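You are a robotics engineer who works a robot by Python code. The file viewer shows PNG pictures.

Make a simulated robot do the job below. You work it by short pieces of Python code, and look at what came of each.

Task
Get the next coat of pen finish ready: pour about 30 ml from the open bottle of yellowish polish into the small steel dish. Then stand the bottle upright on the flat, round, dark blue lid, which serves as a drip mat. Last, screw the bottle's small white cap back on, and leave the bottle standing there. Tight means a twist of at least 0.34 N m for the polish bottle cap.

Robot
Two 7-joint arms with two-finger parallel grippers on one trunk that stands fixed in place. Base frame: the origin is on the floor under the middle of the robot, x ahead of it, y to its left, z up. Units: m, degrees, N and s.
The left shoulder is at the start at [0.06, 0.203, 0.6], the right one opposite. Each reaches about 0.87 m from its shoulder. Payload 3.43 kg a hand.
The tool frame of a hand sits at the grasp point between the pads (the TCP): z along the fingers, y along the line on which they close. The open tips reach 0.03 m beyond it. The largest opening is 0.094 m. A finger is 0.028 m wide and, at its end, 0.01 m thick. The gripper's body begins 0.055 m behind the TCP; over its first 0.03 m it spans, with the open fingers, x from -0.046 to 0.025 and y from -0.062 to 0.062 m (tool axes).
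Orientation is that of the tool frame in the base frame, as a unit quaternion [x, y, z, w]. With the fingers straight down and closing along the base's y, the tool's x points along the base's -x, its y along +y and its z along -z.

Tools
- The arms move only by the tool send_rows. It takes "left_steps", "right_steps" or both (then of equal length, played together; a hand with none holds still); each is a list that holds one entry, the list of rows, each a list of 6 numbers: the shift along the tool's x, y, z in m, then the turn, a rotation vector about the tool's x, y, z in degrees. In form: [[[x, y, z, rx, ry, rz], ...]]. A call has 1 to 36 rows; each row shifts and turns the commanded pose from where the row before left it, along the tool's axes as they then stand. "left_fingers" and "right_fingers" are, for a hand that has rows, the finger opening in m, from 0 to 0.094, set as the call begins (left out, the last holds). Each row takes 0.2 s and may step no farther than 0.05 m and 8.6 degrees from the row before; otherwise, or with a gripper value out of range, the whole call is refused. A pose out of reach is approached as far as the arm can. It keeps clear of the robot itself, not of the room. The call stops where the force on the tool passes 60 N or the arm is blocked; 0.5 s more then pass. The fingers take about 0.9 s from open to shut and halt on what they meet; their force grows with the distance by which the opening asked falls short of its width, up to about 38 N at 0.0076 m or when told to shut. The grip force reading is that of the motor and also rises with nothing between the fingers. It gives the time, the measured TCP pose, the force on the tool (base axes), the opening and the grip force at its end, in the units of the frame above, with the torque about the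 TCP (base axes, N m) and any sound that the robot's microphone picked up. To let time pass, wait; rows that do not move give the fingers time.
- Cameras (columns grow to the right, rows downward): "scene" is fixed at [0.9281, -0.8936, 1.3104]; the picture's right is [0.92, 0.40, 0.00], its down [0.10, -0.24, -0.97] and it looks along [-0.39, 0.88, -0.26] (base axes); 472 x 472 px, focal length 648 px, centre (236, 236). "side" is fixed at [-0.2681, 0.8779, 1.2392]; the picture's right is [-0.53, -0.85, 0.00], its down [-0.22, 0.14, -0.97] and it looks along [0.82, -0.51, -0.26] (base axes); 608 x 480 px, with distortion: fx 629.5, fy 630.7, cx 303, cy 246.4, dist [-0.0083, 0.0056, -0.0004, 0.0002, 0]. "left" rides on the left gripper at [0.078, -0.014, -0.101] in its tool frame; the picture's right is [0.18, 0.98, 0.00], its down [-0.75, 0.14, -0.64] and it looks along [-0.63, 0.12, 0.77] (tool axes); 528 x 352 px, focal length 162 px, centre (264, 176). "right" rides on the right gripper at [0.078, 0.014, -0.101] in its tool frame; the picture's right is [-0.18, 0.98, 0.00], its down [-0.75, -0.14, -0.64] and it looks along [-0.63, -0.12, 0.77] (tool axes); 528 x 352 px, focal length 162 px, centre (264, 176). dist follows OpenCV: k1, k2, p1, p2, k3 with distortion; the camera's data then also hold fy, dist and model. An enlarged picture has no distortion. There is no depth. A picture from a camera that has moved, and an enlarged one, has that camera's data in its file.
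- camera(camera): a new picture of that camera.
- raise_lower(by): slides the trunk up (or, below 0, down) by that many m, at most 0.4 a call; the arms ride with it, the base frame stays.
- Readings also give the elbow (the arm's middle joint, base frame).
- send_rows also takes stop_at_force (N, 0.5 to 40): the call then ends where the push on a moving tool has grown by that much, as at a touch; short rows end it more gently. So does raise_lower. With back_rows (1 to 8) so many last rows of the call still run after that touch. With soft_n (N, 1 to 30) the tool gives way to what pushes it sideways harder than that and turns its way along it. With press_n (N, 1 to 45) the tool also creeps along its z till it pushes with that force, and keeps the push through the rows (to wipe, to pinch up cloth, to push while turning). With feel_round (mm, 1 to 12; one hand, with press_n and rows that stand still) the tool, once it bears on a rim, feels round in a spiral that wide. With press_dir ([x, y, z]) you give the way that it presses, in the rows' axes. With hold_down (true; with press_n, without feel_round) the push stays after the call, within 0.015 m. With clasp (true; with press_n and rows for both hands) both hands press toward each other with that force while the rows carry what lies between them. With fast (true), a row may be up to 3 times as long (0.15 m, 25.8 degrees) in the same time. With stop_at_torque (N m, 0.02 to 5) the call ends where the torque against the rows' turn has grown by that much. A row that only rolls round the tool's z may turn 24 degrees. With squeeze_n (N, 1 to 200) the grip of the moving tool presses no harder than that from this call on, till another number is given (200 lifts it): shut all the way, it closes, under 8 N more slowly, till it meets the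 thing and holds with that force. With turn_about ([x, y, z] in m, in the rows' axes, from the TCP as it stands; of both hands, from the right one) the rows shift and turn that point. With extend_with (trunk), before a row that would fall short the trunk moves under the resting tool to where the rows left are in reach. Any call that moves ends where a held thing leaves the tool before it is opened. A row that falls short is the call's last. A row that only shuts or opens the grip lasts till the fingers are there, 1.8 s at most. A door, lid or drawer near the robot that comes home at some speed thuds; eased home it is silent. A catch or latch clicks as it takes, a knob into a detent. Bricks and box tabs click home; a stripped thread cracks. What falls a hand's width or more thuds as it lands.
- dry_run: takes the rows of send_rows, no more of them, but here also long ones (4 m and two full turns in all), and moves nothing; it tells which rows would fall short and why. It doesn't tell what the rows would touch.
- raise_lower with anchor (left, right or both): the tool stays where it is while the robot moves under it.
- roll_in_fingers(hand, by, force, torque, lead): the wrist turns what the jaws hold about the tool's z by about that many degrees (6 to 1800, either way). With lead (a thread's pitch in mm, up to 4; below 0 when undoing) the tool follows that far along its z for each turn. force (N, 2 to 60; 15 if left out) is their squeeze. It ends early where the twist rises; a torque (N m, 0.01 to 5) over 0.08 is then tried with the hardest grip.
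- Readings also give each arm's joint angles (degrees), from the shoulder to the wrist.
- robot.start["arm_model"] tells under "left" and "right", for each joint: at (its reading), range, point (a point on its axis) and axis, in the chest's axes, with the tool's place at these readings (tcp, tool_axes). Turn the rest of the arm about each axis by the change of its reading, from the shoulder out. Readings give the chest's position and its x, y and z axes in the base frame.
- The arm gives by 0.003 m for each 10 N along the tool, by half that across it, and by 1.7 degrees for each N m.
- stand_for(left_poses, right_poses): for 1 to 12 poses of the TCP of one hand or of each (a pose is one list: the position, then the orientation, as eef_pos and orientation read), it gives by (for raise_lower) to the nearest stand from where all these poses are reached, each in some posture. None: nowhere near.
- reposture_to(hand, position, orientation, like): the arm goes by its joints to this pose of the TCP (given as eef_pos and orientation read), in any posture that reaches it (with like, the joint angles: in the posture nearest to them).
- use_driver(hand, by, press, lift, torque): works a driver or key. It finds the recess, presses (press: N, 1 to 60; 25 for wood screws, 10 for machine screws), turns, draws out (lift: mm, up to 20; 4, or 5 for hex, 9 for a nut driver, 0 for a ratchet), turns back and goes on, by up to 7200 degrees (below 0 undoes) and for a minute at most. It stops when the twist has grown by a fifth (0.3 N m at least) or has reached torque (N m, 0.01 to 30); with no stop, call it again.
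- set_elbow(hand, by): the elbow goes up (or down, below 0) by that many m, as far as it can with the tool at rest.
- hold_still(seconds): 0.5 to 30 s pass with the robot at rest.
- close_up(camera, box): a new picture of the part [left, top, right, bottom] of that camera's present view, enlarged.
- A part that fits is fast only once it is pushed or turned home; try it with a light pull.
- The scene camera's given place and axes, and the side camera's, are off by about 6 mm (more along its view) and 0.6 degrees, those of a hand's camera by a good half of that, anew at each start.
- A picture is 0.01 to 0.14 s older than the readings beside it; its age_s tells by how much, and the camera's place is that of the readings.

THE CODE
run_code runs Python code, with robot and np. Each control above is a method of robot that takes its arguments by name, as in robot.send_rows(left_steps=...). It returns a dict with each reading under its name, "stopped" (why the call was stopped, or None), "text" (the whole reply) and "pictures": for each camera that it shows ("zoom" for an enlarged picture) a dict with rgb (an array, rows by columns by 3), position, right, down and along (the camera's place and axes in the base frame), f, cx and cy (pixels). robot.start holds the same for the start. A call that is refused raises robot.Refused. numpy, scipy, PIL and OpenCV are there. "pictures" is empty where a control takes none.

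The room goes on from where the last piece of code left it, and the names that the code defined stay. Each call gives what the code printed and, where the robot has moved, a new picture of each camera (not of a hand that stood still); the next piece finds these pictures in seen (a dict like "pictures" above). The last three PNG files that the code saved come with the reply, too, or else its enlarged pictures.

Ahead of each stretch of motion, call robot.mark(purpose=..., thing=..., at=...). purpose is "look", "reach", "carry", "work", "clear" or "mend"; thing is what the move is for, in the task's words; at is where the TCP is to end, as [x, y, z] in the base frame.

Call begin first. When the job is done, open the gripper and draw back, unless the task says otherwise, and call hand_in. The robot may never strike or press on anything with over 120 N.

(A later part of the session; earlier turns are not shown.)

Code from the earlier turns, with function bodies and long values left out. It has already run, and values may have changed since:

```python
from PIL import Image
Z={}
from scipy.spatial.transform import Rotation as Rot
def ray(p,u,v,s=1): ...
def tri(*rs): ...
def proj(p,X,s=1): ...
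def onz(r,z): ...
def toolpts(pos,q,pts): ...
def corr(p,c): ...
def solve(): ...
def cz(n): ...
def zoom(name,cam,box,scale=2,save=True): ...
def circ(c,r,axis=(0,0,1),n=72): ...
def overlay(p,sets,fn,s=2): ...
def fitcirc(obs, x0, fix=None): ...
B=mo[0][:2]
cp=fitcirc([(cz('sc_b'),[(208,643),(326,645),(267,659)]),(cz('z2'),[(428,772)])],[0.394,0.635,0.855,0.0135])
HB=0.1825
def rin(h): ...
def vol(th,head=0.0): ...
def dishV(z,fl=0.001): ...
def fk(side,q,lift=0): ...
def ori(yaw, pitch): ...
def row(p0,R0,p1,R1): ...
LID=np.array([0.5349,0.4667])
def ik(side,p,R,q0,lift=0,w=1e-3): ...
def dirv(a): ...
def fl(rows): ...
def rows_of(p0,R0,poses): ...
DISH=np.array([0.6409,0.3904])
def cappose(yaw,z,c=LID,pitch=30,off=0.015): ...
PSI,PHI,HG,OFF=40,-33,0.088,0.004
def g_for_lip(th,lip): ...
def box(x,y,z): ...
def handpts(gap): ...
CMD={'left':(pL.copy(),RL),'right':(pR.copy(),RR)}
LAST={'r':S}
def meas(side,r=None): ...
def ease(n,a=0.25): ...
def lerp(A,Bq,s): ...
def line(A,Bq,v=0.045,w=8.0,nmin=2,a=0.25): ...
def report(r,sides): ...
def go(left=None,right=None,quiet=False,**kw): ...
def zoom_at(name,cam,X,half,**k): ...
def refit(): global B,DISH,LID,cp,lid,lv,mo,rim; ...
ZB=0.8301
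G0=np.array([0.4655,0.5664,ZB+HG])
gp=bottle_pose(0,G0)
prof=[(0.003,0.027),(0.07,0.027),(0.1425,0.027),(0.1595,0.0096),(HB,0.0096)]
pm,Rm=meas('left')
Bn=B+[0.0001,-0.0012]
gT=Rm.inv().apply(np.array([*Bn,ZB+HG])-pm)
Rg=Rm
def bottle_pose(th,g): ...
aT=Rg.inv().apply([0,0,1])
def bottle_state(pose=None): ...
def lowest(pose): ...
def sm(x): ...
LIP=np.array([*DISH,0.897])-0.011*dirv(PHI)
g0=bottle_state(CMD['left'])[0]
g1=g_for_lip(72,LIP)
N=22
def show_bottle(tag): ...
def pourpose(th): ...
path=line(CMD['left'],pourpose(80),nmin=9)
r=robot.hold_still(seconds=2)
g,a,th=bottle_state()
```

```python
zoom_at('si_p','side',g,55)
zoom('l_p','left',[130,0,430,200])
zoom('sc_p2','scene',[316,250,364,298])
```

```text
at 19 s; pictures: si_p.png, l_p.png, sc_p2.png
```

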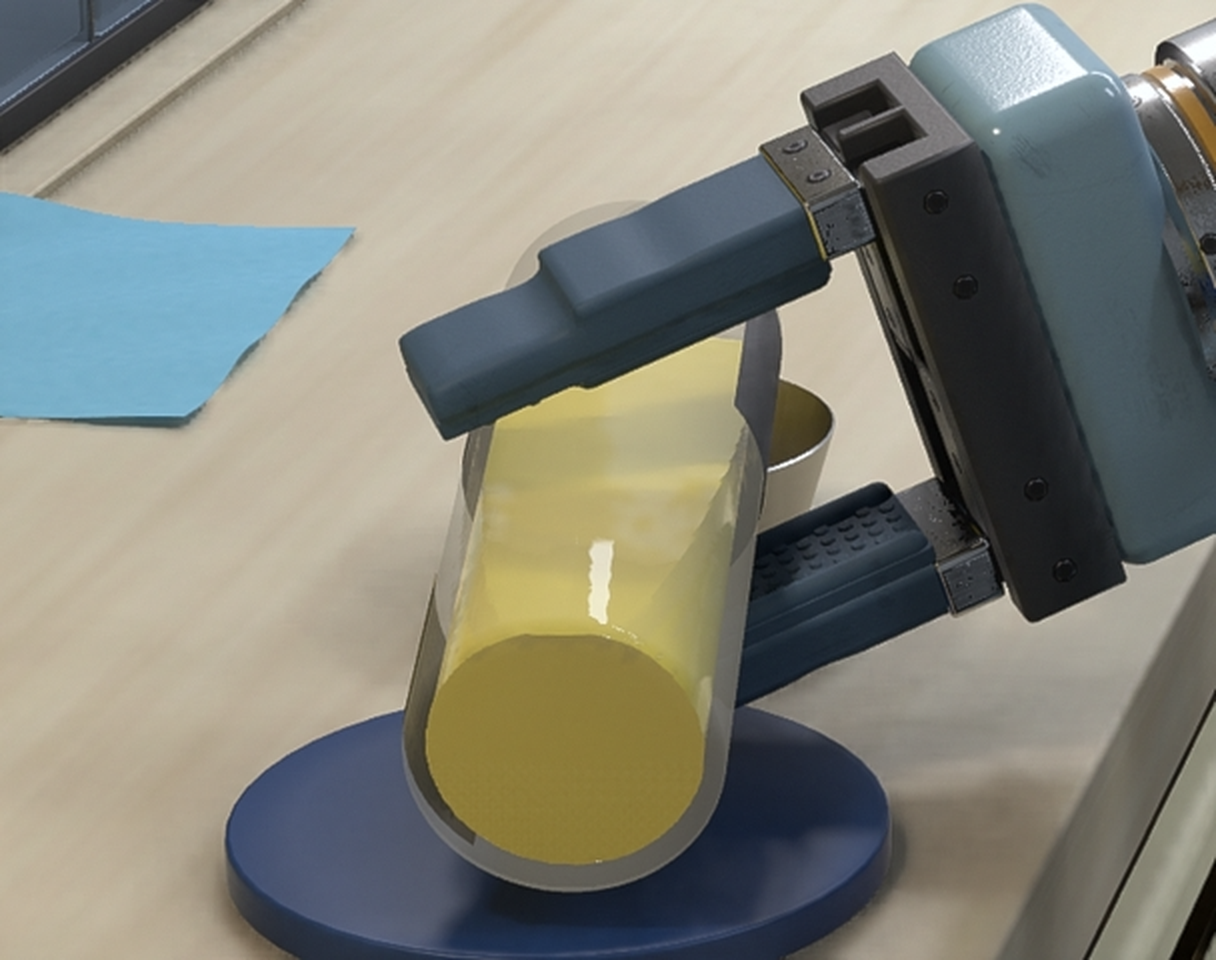

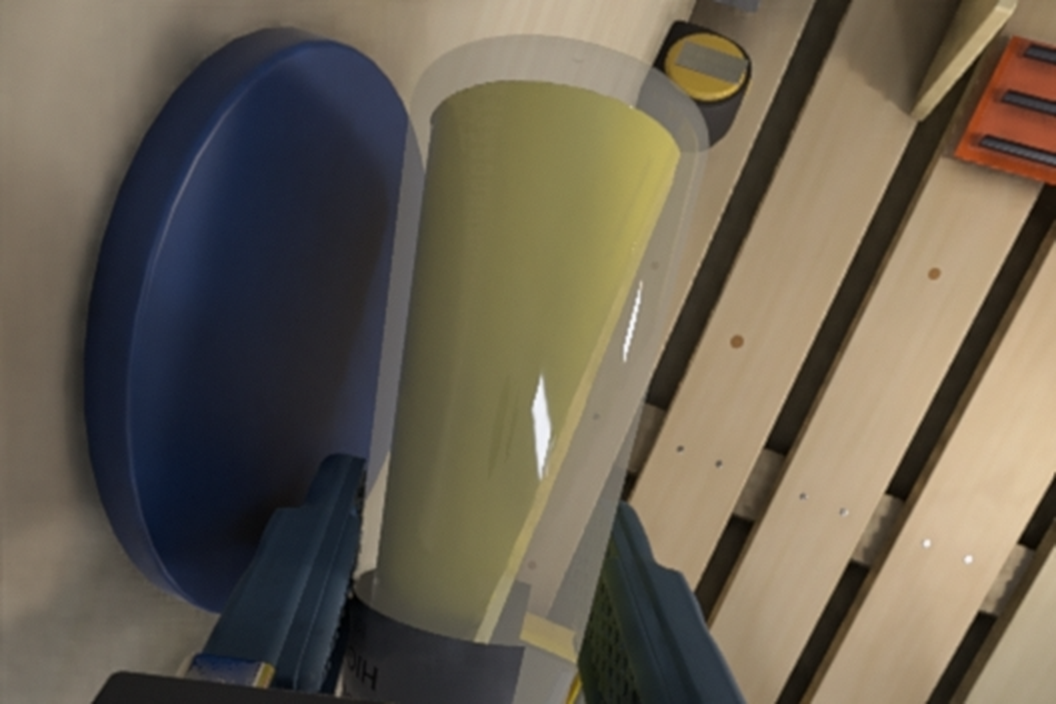

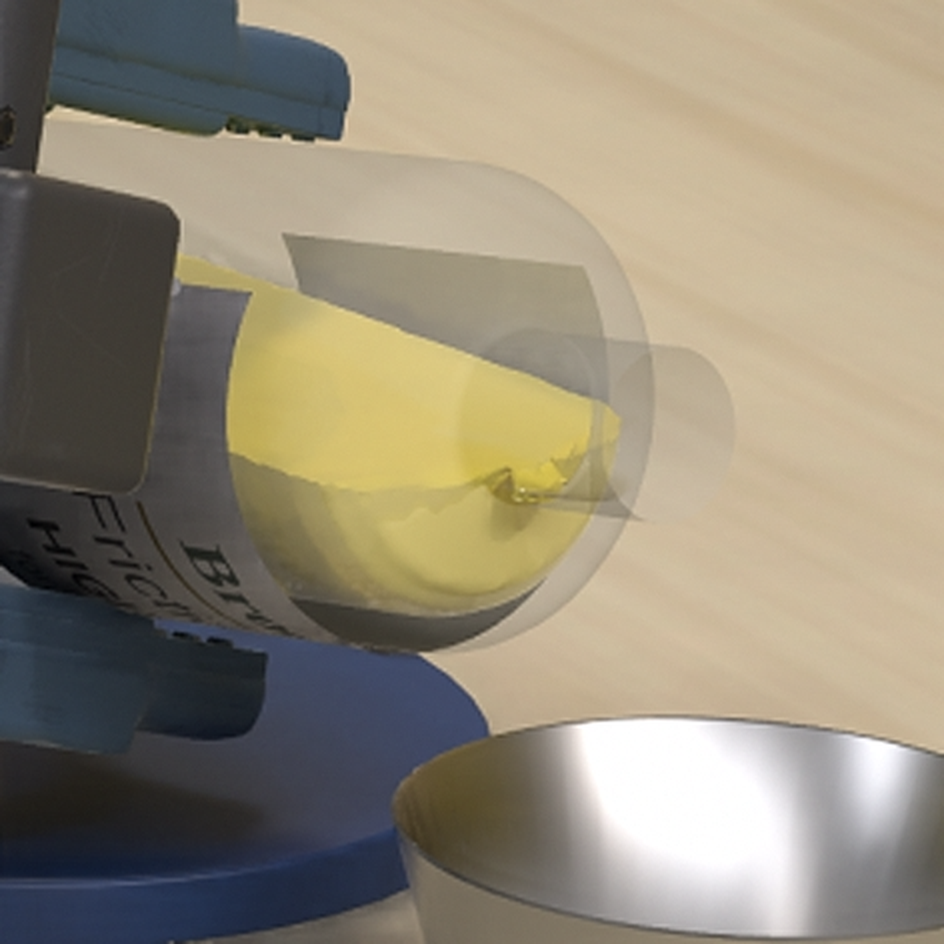

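```python
def snaps(n,dt,name):
    ims=[]
    for i in range(n):
        if i or dt<0:
            r=robot.hold_still(seconds=abs(dt));LAST['r']=r;print(r['time_s'],r['left_mean force'],[l for l in r['text'].split('\n') if 'sound' in l or 'hear' in l])
        p=zoom('sc_p','scene',[324,254,382,312],save=False); ims.append(p['rgb'])
    while len(ims)%2: ims.append(np.zeros_like(ims[0]))
    Image.fromarray(np.vstack([np.hstack(ims[i:i+2]) for i in range(0,len(ims),2)])).save(name+'.png')
r=go(left=[pourpose(t) for t in (80.5,81.2,81.9,82.5)])
print(bottle_state()[2])
snaps(4,0.7,'pour')
```

```text
t 20.0 stopped None trunk [-0.155, 0.095] {}
left [0.5536 0.4423 0.8939] err mm [ 0.3 -0.1 -0.6] deg [-0.02 -0.02  0.02] F [0.3, 0.2, -2.3] M [-0.03, -0.03, 0.0] gap 0.0573 20.4 q [123.3, -51.4, 74.5, 74.3, -17.9, 49.1, -30.6] elbow [0.2331, 0.0929, 0.8759]
82.47705820035289
21.0 [0.01, 0.12, -2.21] []
22.1 [0.34, 0.0, -2.35] []
23.1 [-0.03, -0.01, -2.35] []
at 23 s; pictures: scene, left, side, pour.png
```

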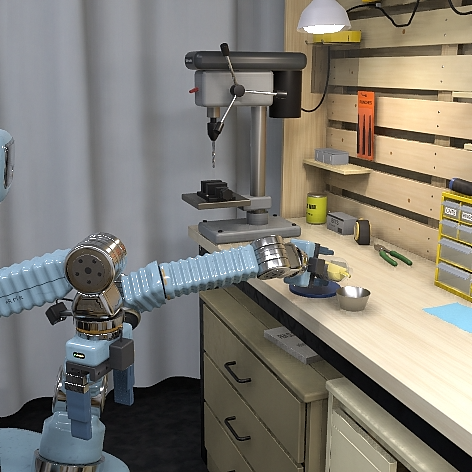

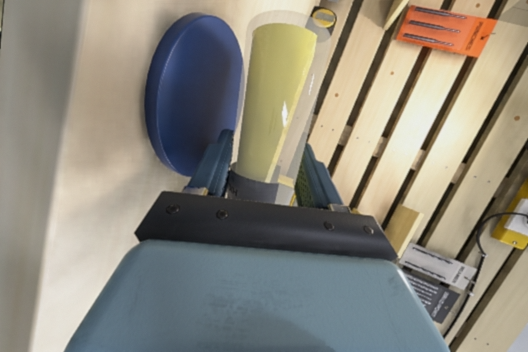

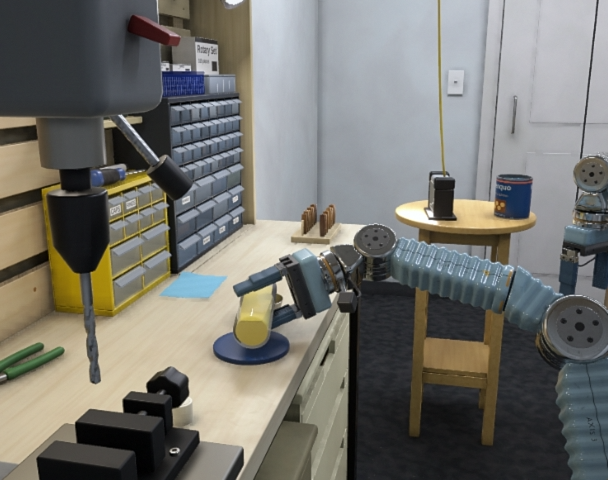

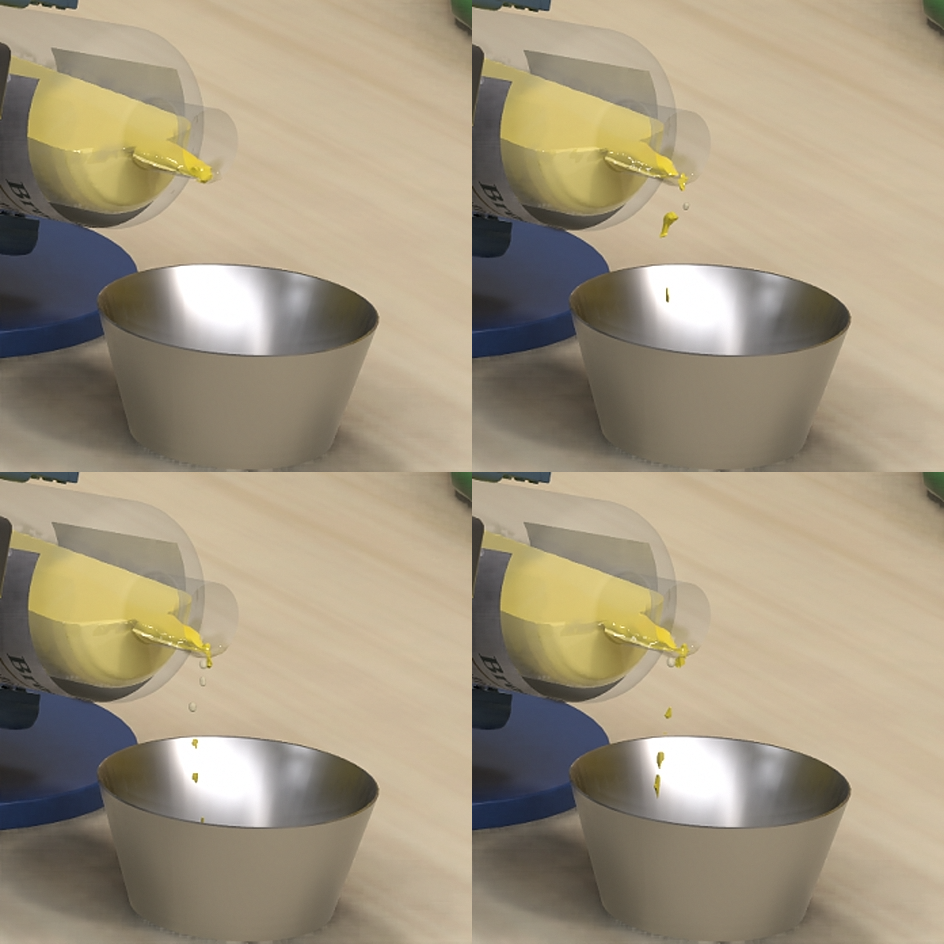

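```python
LIP=np.array([*DISH,0.895])-0.004*dirv(PHI)
r=go(left=line(CMD['left'],pourpose(84.5),nmin=4))
print(bottle_state()[2],lowest(meas('left')))
snaps(4,0.6,'pour')
```

```text
t 27.5 stopped None trunk [-0.155, 0.095] {}
left [0.5605 0.4377 0.8943] err mm [ 1.4 -0.9 -1.5] deg [ 0.09 -0.04 -0.1 ] F [0.1, -0.4, -2.3] M [-0.01, -0.01, 0.0] gap 0.0573 20.6 q [124.6, -52.1, 75.6, 72.4, -18.3, 50.5, -31.6] elbow [0.2401, 0.0923, 0.871]
84.5150552971825 (np.float64(84.5), np.float64(0.859), np.float64(0.847), np.float64(0.01))
28.5 [-0.17, -0.22, -2.09] []
29.4 [0.09, -0.12, -2.55] []
30.3 [-0.17, -0.03, -1.96] []
at 31 s; pictures: scene, left, side, pour.png
```

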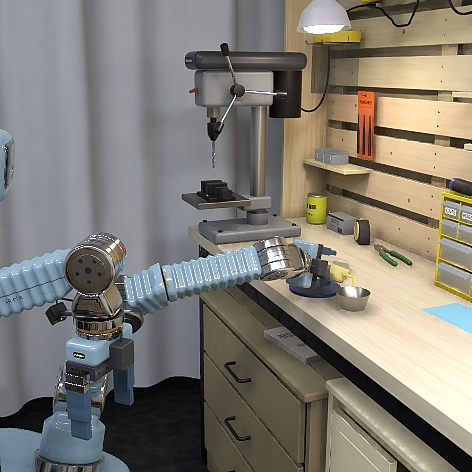

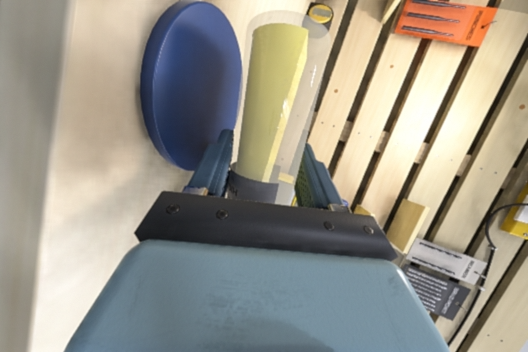

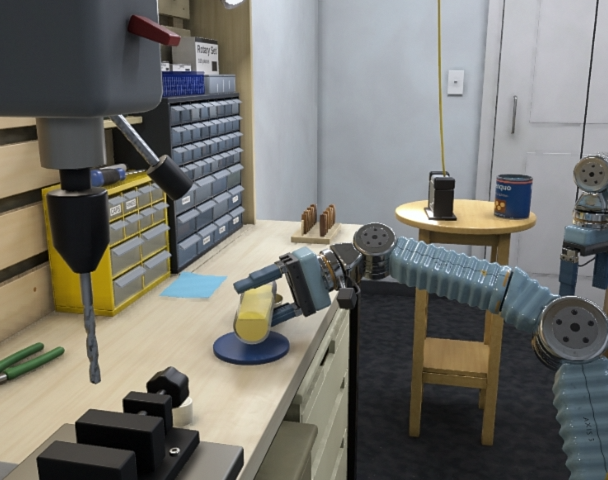

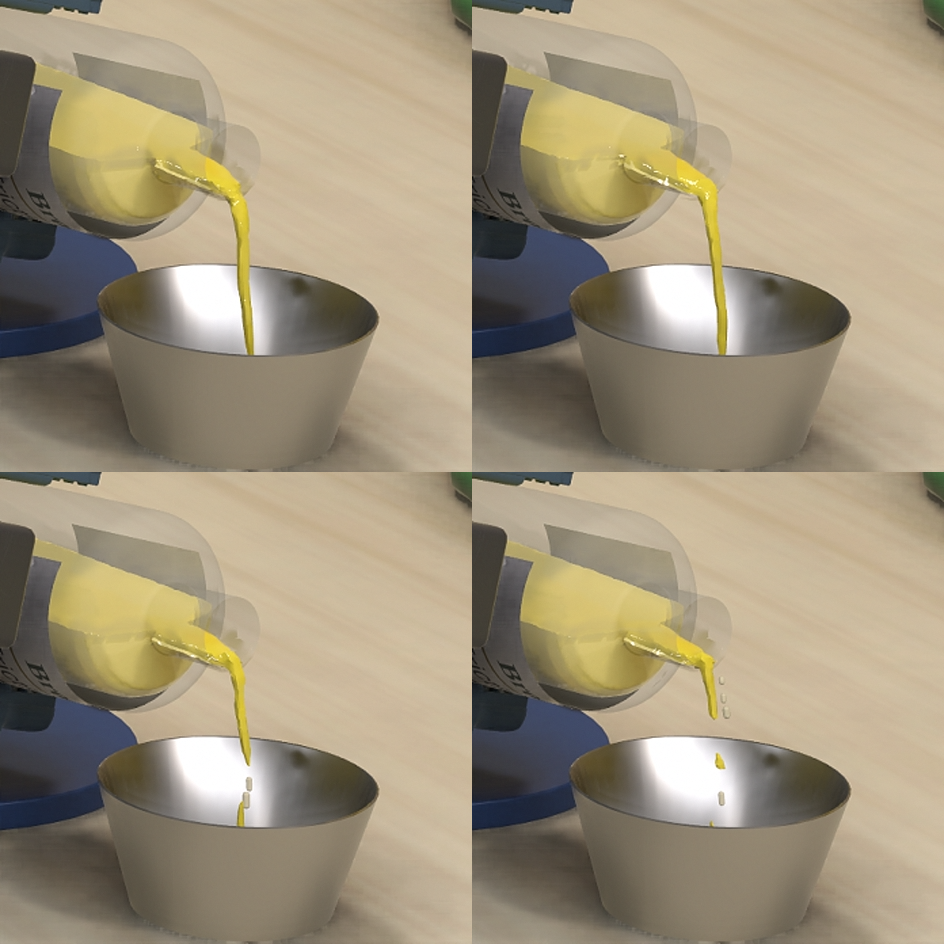

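```python
def dishpic(fn='o1.png',hs_=(0.0117,0.0136,0.0155)):
    p=zoom('sc_dd','scene',[331,270,375,314],save=False);P=cz('sc_dd');sets=[]
    for h in hs_:
        rr=np.interp(h,[0,0.0335],[0.026,0.0359])-0.0007
        sets.append(np.array([np.array([*DISH,ZB+h])+rr*dirv(a_) for a_ in (62,72,82,122,132,142)]))
    overlay(P,sets,fn)
r=robot.hold_still(seconds=0.5);print(r['time_s'])
dishpic()
```

```text
34.1
at 34 s; pictures: scene, side, o1.png
```

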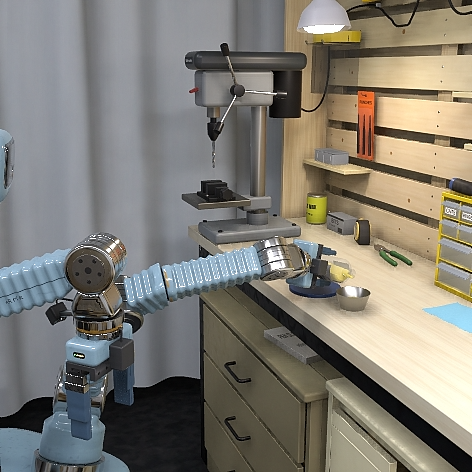

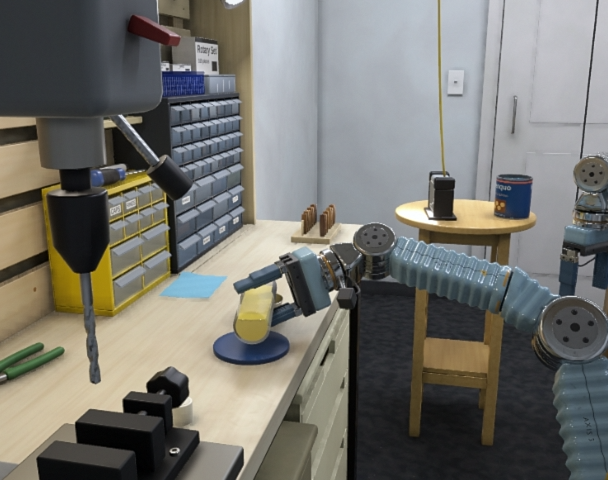

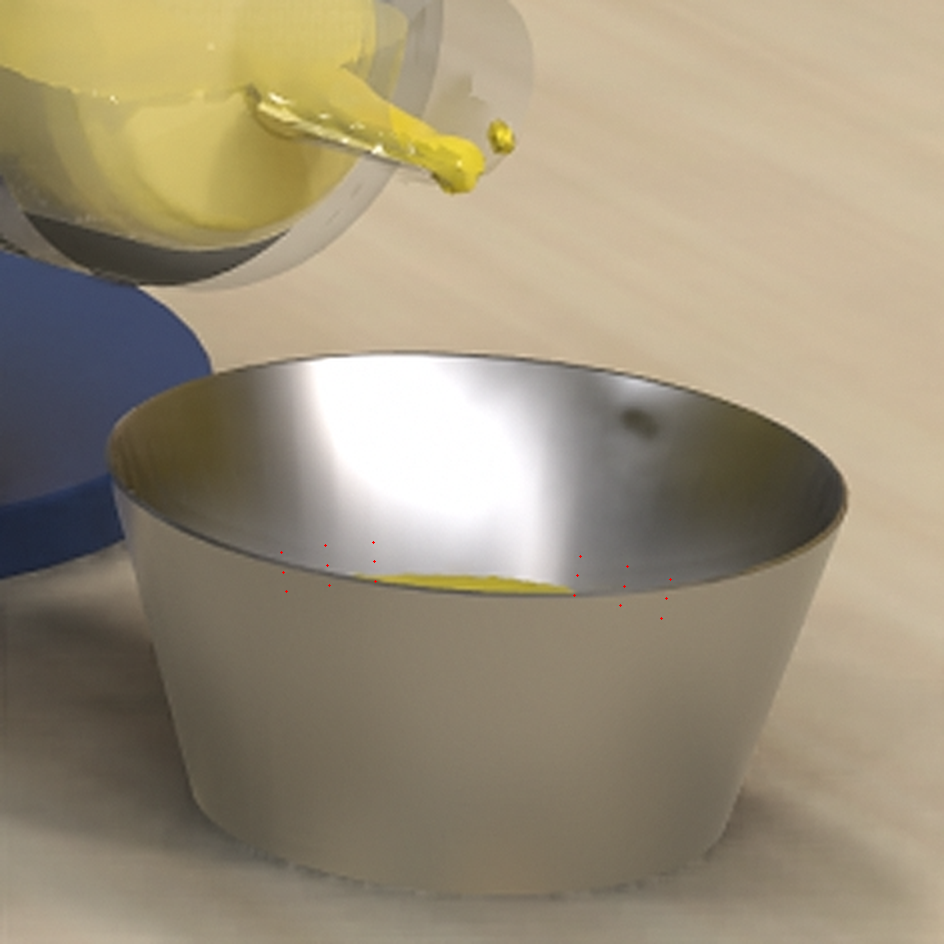

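```python
LAST['r']=r
zoom('l_p2','left',[130,0,430,200])
zoom_at('si_p2','side',bottle_state()[0],55)
zoom('sc_p3','scene',[316,244,388,316])
pose2=meas('left');print(bottle_state(),r['time_s'])
```

```text
(array([0.5606, 0.4425, 0.8942]), array([ 0.8338, -0.5437,  0.0956]), np.float64(84.5150552971825)) 34.1
at 38 s; pictures: l_p2.png, si_p2.png, sc_p3.png
```

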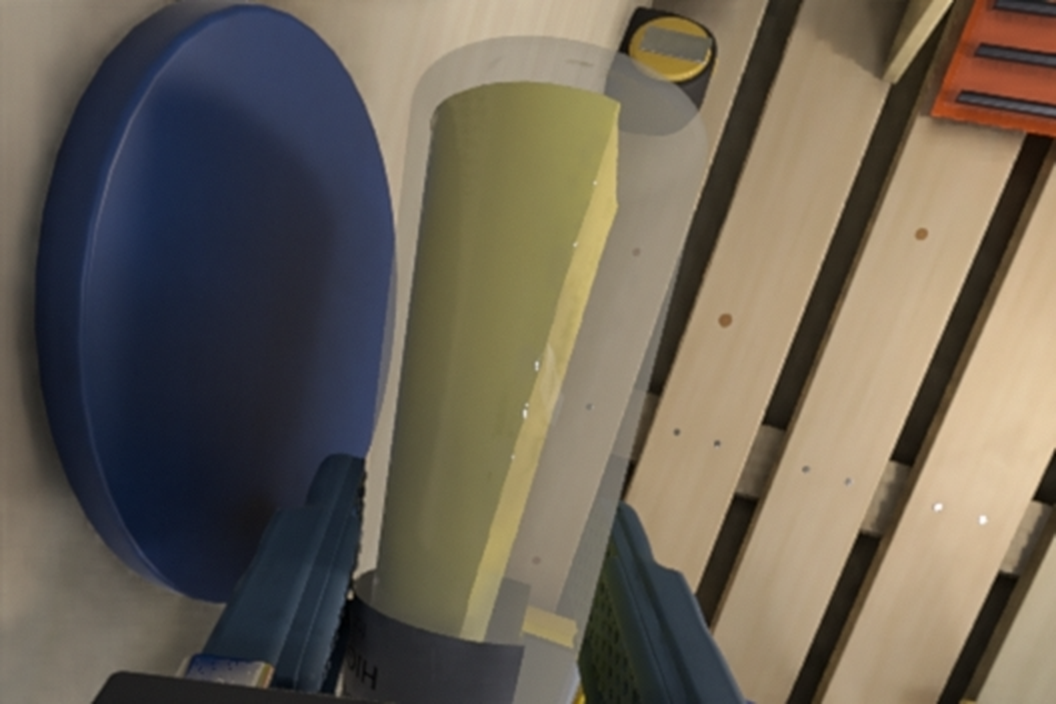

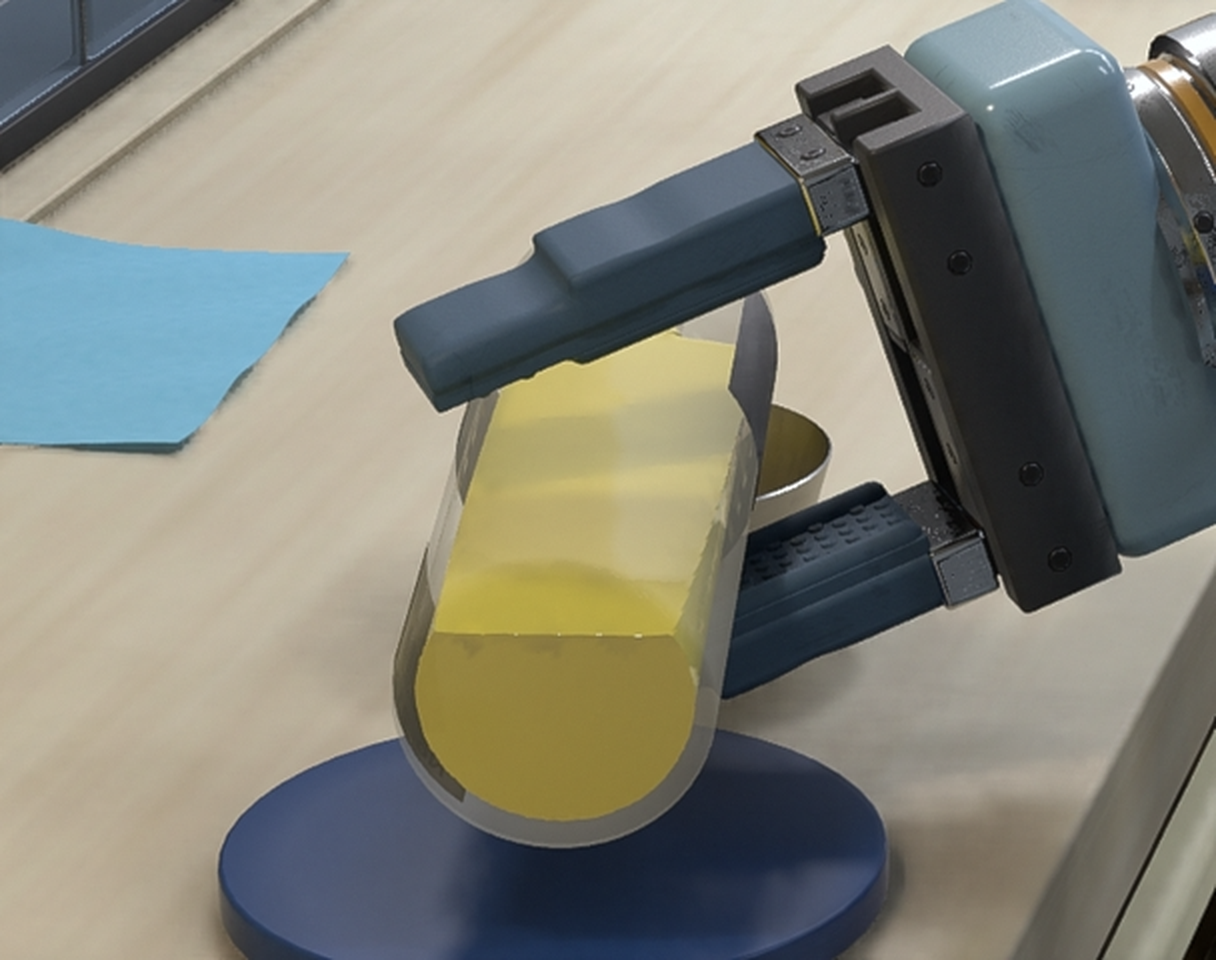

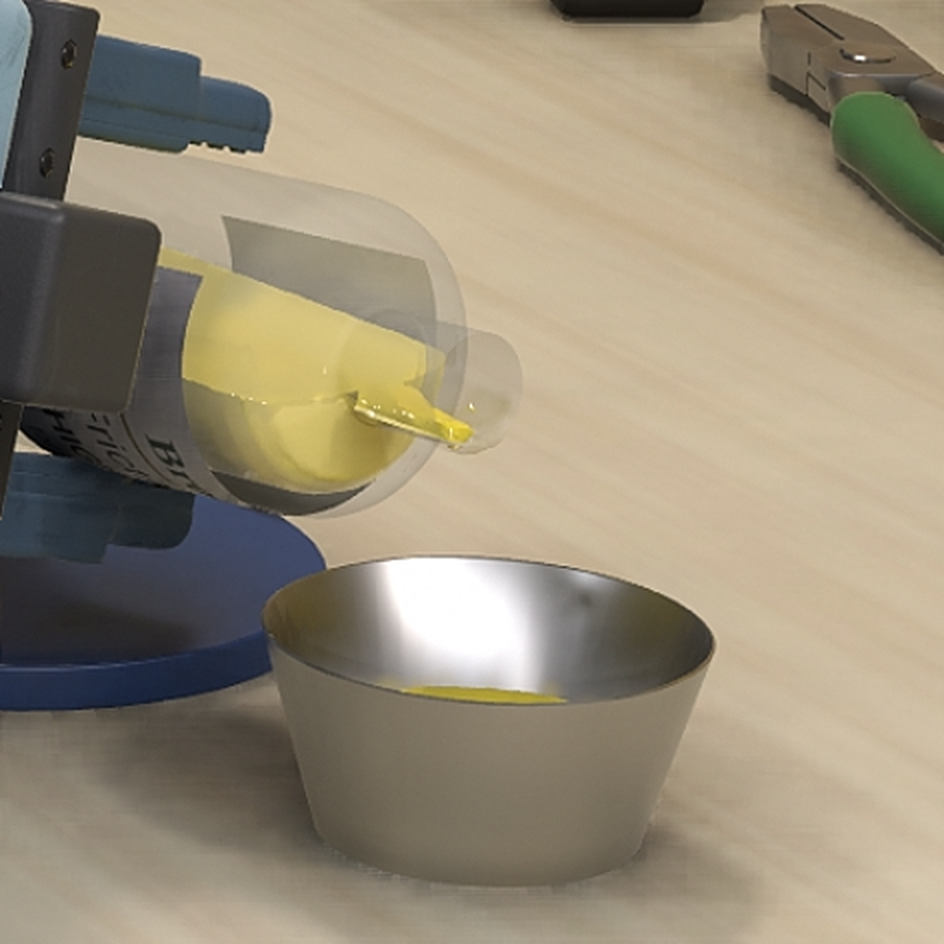

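```python
def onplane(r_,p0,n): o,d=r_; return o+d*((p0-o)@n)/(d@n)
def oncyl(r_,g,a,R):
    o,d=r_; w=o-g; w=w-a*(w@a); e=d-a*(d@a)
    A_,B_,C_=e@e,2*w@e,w@w-R*R; D=max(B_*B_-4*A_*C_,0); return o+d*(-B_-np.sqrt(D))/(2*A_)
def Vcav(g,a,zl,R,h0,h1):
    h=np.linspace(h0,HB,1500); r_=np.interp(h,[h0,h1-0.012,h1-0.006,h1-0.002,h1,HB],[R,R,R-0.002,R-0.007,0.008,0.008])
    x=(zl-(g[2]+a[2]*(h-HG)))/np.sqrt(1-a[2]**2); u=np.clip(x/r_,-1,1)
    return np.trapezoid(r_*r_*(np.arcsin(u)+u*np.sqrt(1-u*u)+np.pi/2),h)*1e6
st0=(np.array([0.5556,0.4458,0.8904]),np.array([0.8269,-0.5345,0.1749])); st1=bottle_state()[:2]
for (g,a),zs,pts,zl,lp in ((st0,'si_p',[(426,745),(705,750),(570,865),(562,635)],'l_p',[(679,153),(600,352),(475,641)]),(st1,'si_p2',[(415,690),(695,697),(560,821),(555,634)],'l_p2',[(618,103),(537,366),(466,638)])):
    for h0 in (0.003,0.005):
        P=[onplane(ray(cz(zs),*uv,2),g+a*(h0-HG),a) for uv in pts]
        Rr=np.linalg.norm(P[0]-P[1])/2
        zl_=g[2]+a[2]*(h0-HG)+(P[3][2]-P[2][2])-Rr*np.sqrt(1-a[2]**2)
        print(h0,'R',Rr.round(4),'rad',[np.linalg.norm(p-g-a*(h0-HG)).round(4) for p in P[:3]],'level',P[3][2].round(4),zl_.round(4),'V',Vcav(g,a,zl_,Rr,h0,0.156).round(1),Vcav(g,a,zl_,0.0263,0.001,0.159).round(1))
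    Q=np.array([oncyl(ray(Z[zl],*uv,2),g,a,0.0232) for uv in lp]);print('hand',Q[:,2],(Q-g)@a+HG,Vcav(g,a,Q[:,2].mean(),0.0232,0.004,0.156),Vcav(g,a,Q[:,2].mean(),0.0263,0.001,0.159))
def dishlevel(name,uv,inset):
    o,d=ray(cz(name),*uv,2)
    for z in np.arange(0.86,0.83,-0.00005):
        X=onz((o,d),z); rr=np.interp(z-ZB,[0,0.0335],[0.026,0.0359])-inset
        if (X[:2]-DISH)@d[:2]>0 and np.linalg.norm(X[:2]-DISH)>rr: return z-ZB
def dV(h,inset,floor):
    zz=np.linspace(floor,h,200); return np.trapezoid(np.pi*(np.interp(zz,[0,0.0335],[0.026,0.0359])-inset)**2,zz)*1e6
for inset,floor in ((0.0007,0.001),(0.0007,0.003),(0.002,0.002),(0.003,0.003),(0.004,0.004)):
    h=dishlevel('sc_p3',(480,688),inset);print(inset,floor,h,dV(h,inset,floor))
```

```text
0.003 R 0.0232 rad [np.float64(0.0239), np.float64(0.0226), np.float64(0.0243)] level 0.8962 0.8973 V 182.2 234.1
0.005 R 0.0233 rad [np.float64(0.0242), np.float64(0.0225), np.float64(0.0257)] level 0.8953 0.8977 V 182.2 237.2
hand [0.897  0.8978 0.8969] [0.0055 0.0373 0.0923] 180.12967129344625 233.55231305329335
0.003 R 0.0232 rad [np.float64(0.0247), np.float64(0.0217), np.float64(0.0227)] level 0.8981 0.8977 V 157.6 204.6
0.005 R 0.0232 rad [np.float64(0.0249), np.float64(0.0215), np.float64(0.0239)] level 0.8973 0.8979 V 157.2 206.4
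hand [0.8981 0.8978 0.8997] [0.0049 0.042  0.0922] 162.57607567795205 211.52857899651065
0.0007 0.001 0.012950000000001904 28.14444919943168
0.0007 0.003 0.012950000000001904 23.932356063545065
0.002 0.002 0.01335000000000186 24.637345218134914
0.003 0.003 0.013700000000001822 21.83070151996339
0.004 0.004 0.014000000000001789 19.126917507067084
at 38 s; pictures: none, as the robot has not moved
```

```python
r=go(left=[pourpose(84.7),pourpose(84.85)])
print(bottle_state()[2])
snaps(4,0.9,'pour')
zoom('sc_p4','scene',[316,244,388,316])
```

```text
t 39.5 stopped None trunk [-0.155, 0.095] {}
left [0.5588 0.4365 0.8965] err mm [-0.3 -2.1  0.2] deg [ 0.1  -0.01  0.01] F [0.0, 0.2, -2.0] M [-0.04, -0.03, -0.01] gap 0.0575 20.4 q [124.5, -52.3, 75.4, 72.5, -18.4, 50.4, -31.6] elbow [0.2387, 0.0868, 0.8723]
84.89578518992847
40.7 [-0.06, 0.15, -1.84] []
41.9 [0.06, -0.04, -1.84] []
43.1 [0.03, -0.11, -2.05] []
at 44 s; pictures: scene, side, pour.png, sc_p4.png
```

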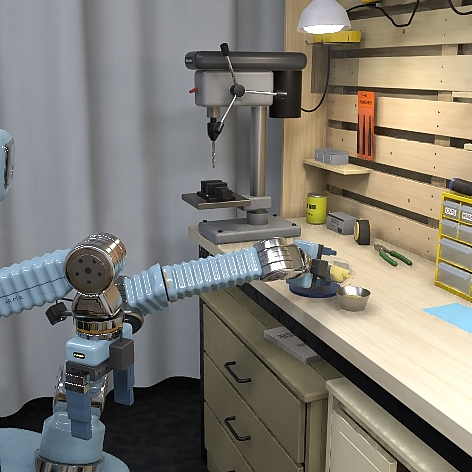

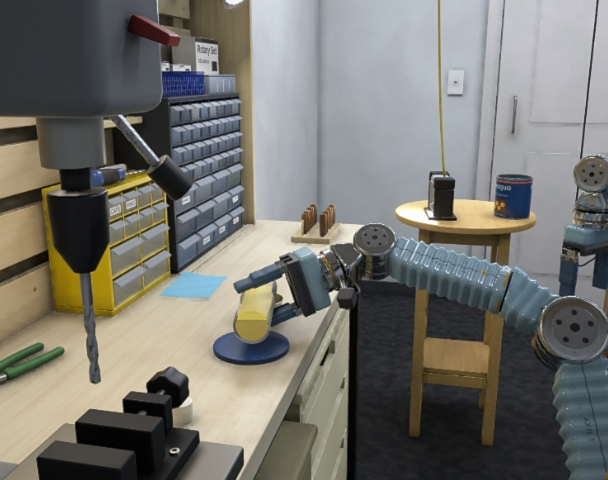

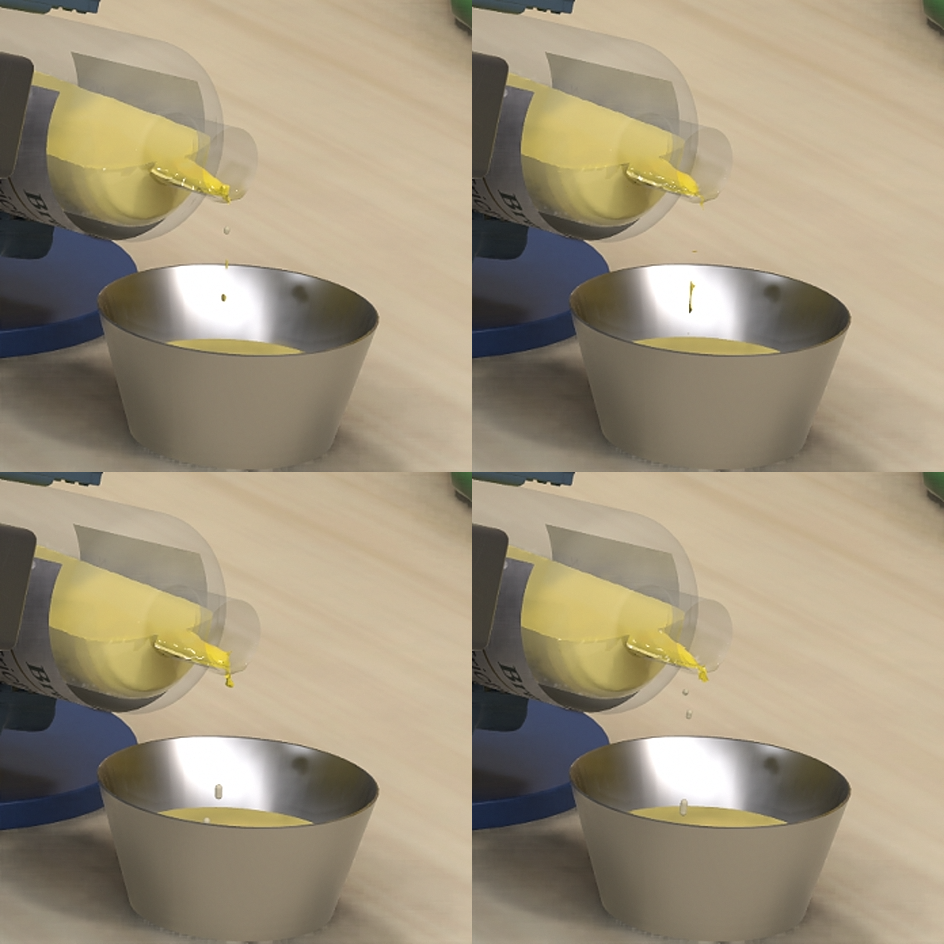

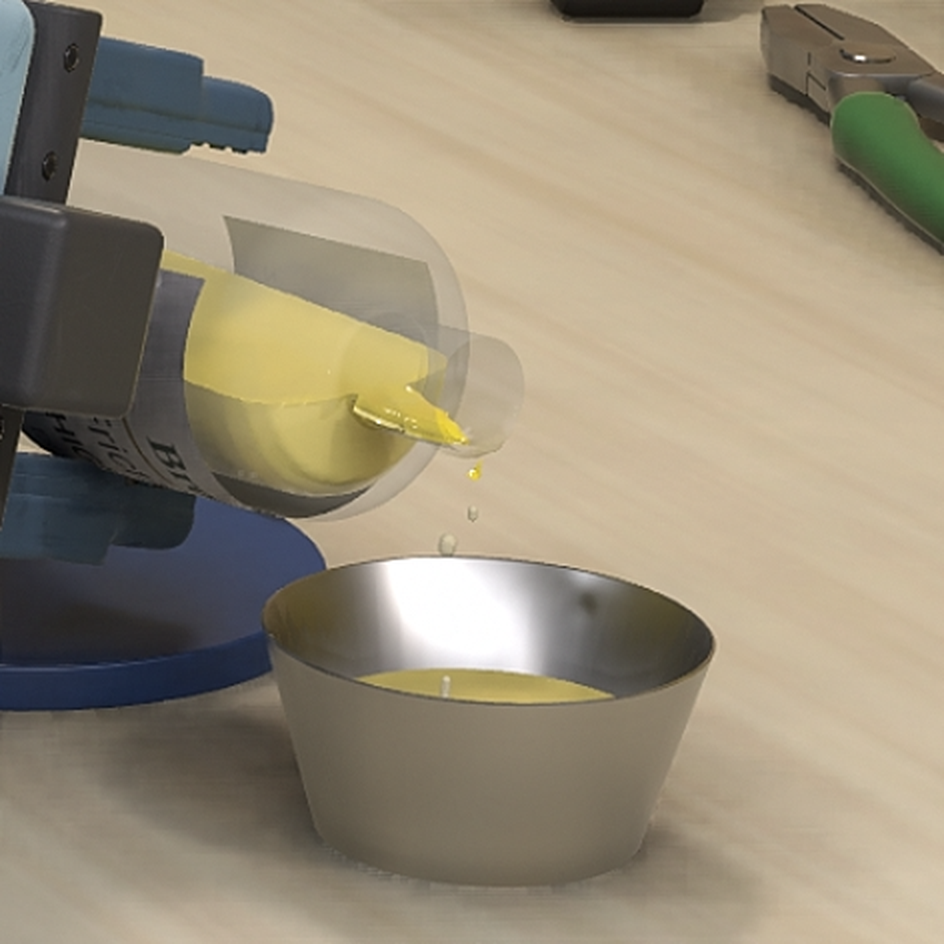

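```python
g0=bottle_state(CMD['left'])[0]; gA=g_for_lip(72,LIP); gE=np.array([*LID,0.8374+HG+0.006])
N=22; path=[]
for s,e in zip(np.arange(1,N+1)/N,np.concatenate([ease(N-3,0.35),np.ones(3)])):
    th=84.85*(1-e); g=g0+(gE-g0)*sm((s-0.22)/0.6)
    g[2]=np.interp(th,[0,20,40,60,72,80,84.85],[0.944,0.945,0.940,0.923,0.908,0.898,g0[2]])+(gE[2]-0.944)*sm((s-0.7)/0.3)
    path.append(bottle_pose(th,g))
robot.mark(purpose='carry',thing='bottle of polish, onto the dark blue lid',at=bottle_pose(0,gE-[0,0,0.006])[0].tolist())
r=go(left=path)
print(bottle_state())
show_bottle('u')
zoom('sc_p5','scene',[316,244,388,316])
```

```text
t 49.1 stopped None trunk [-0.155, 0.095] {}
left [0.5347 0.461  0.9345] err mm [ 0.8 -1.6  0.8] deg [-0.13 -0.12  0.06] F [0.4, 0.1, -2.0] M [-0.02, -0.01, 0.01] gap 0.0575 20.6 q [102.4, -33.8, 61.7, 85.7, 10.4, 26.6, 4.9] elbow [0.1288, 0.1488, 0.933]
(array([0.5371, 0.4646, 0.9322]), array([-0.002 ,  0.0022,  1.    ]), np.float64(0.1728053378416883))
at 49 s; pictures: scene, left, side, o1.png, o2.png, sc_p5.png
```

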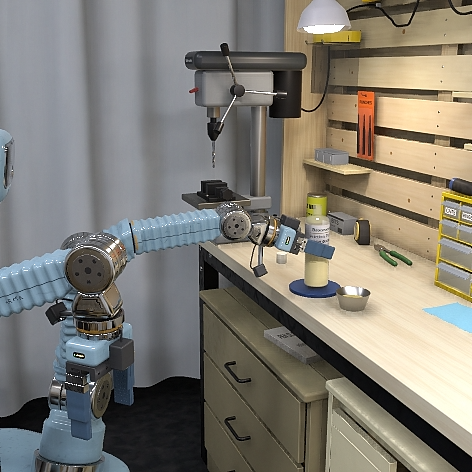

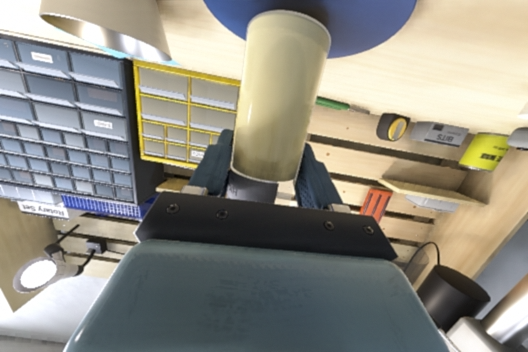

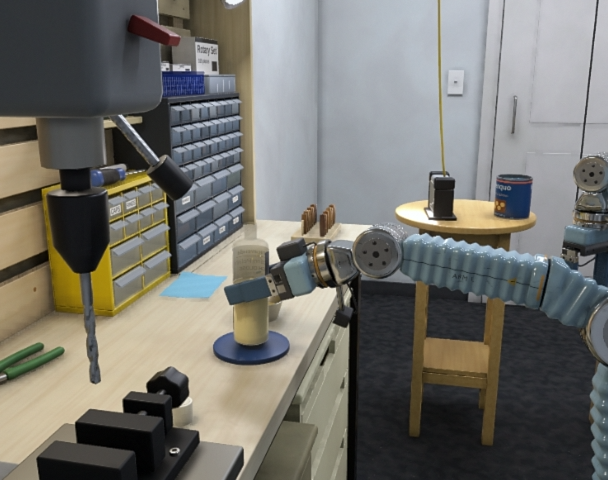

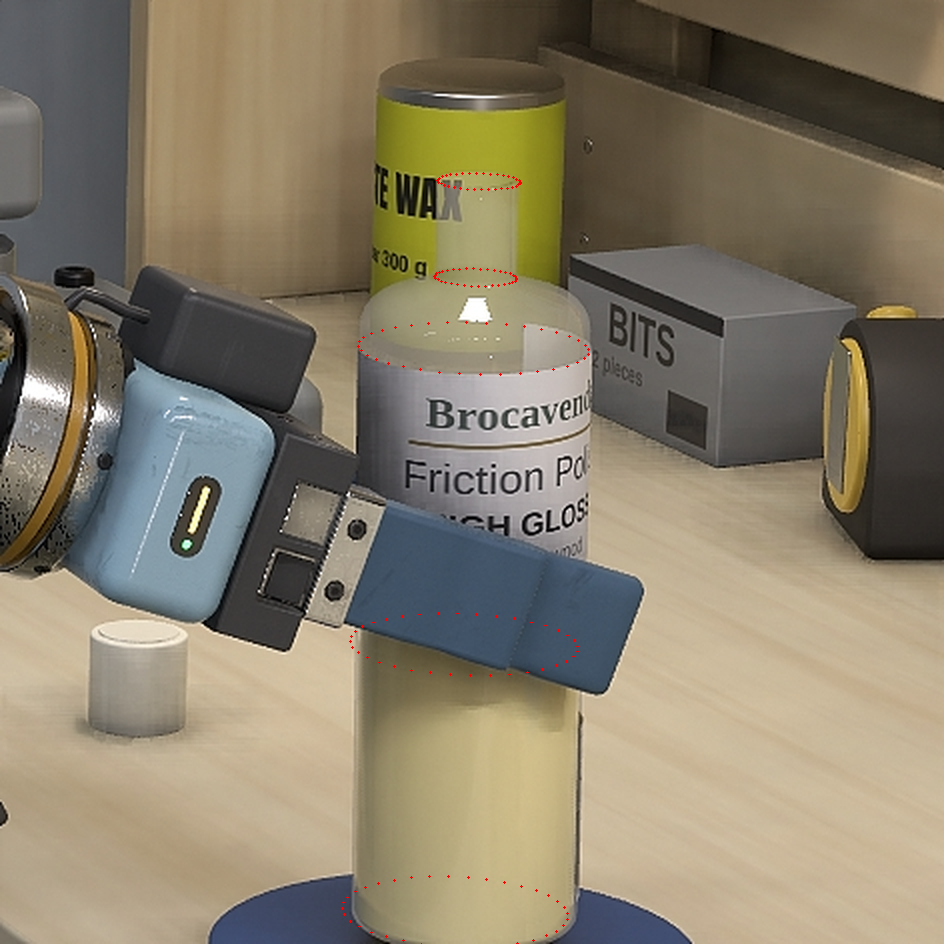

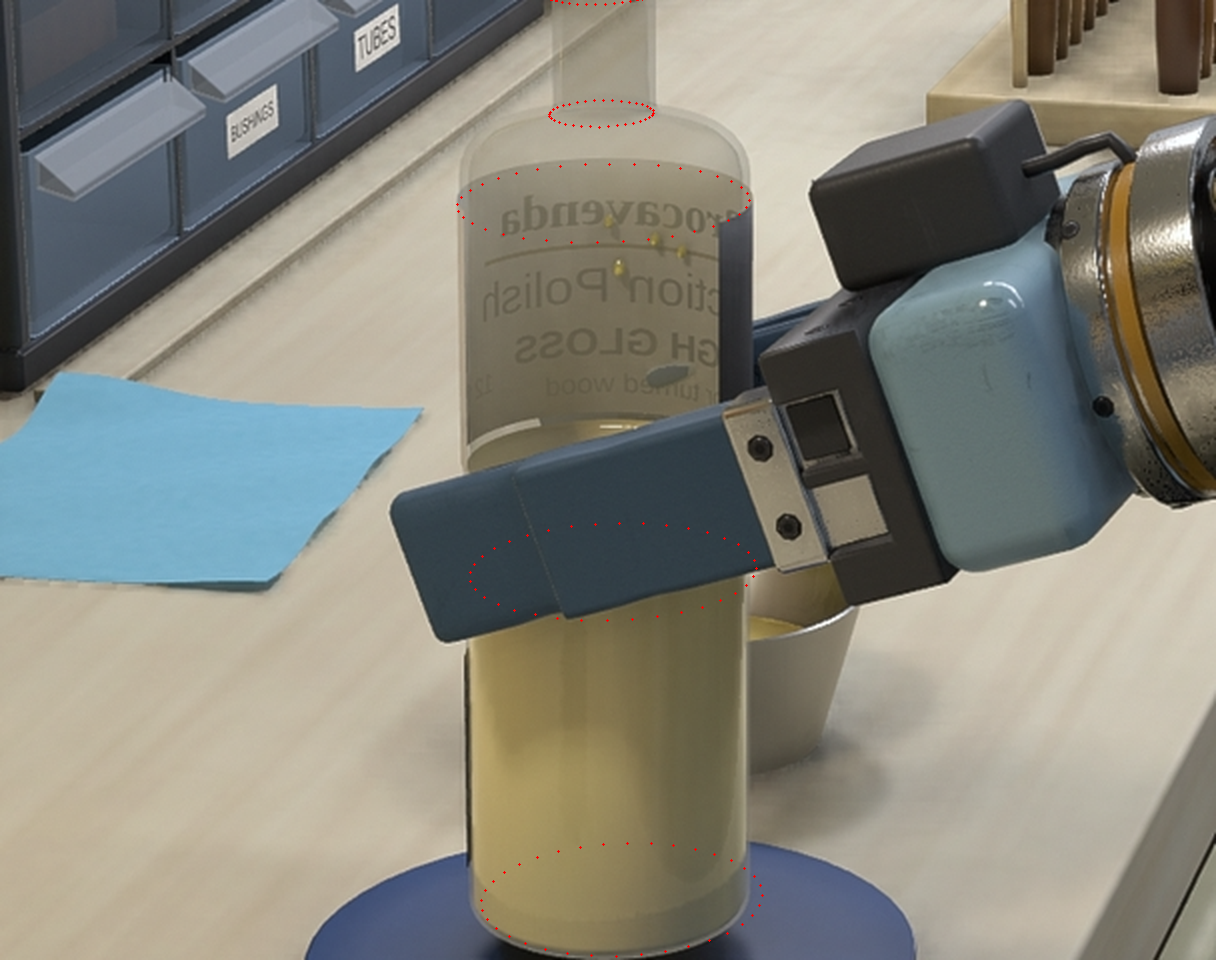

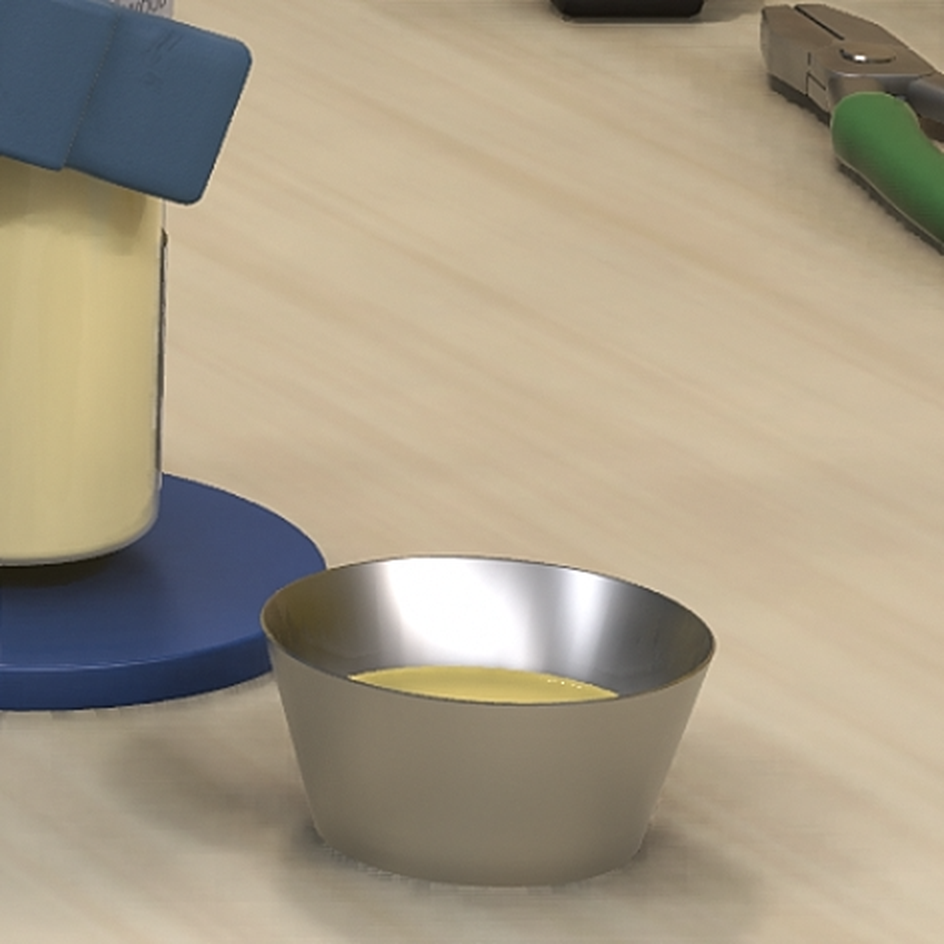

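```python
g,a,th=bottle_state()
zoom_at('si_u2','side',g,55)
zoom('l_u2','left',[190,100,340,200])
l2=fitcirc([(cz('si_u'),[(620,417)])],[g[0],g[1],0.935,0.0263],{0:g[0]+0.0006,1:g[1]+0.0005,3:0.0263});hl=l2[0][2]-(g[2]-HG)
print('level h',hl,'drop',0.937-ZB-hl,[np.pi*R_**2*(0.937-ZB-hl)*1e6 for R_ in (0.0232,0.0263)])
for inset,floor in ((0.0007,0.001),(0.0007,0.003),(0.002,0.002),(0.003,0.003)):
    h=dishlevel('sc_p5',(480,667),0.0007);print(inset,floor,h,dV(h,inset,floor))
r=robot.hold_still(seconds=3);LAST['r']=r;print(r['left_mean force'])
```

```text
level h 0.09197017970658539 drop 0.01492982029341472 [np.float64(25.245293418526398), np.float64(32.44262225895609)]
0.0007 0.001 0.01625000000000154 37.23762711947063
0.0007 0.003 0.01625000000000154 33.02553340742949
0.002 0.002 0.01625000000000154 31.97257781226905
0.003 0.003 0.01625000000000154 27.856643173871017
[0.1, -0.05, -2.01]
at 52 s; pictures: scene, side, si_u2.png, l_u2.png
```

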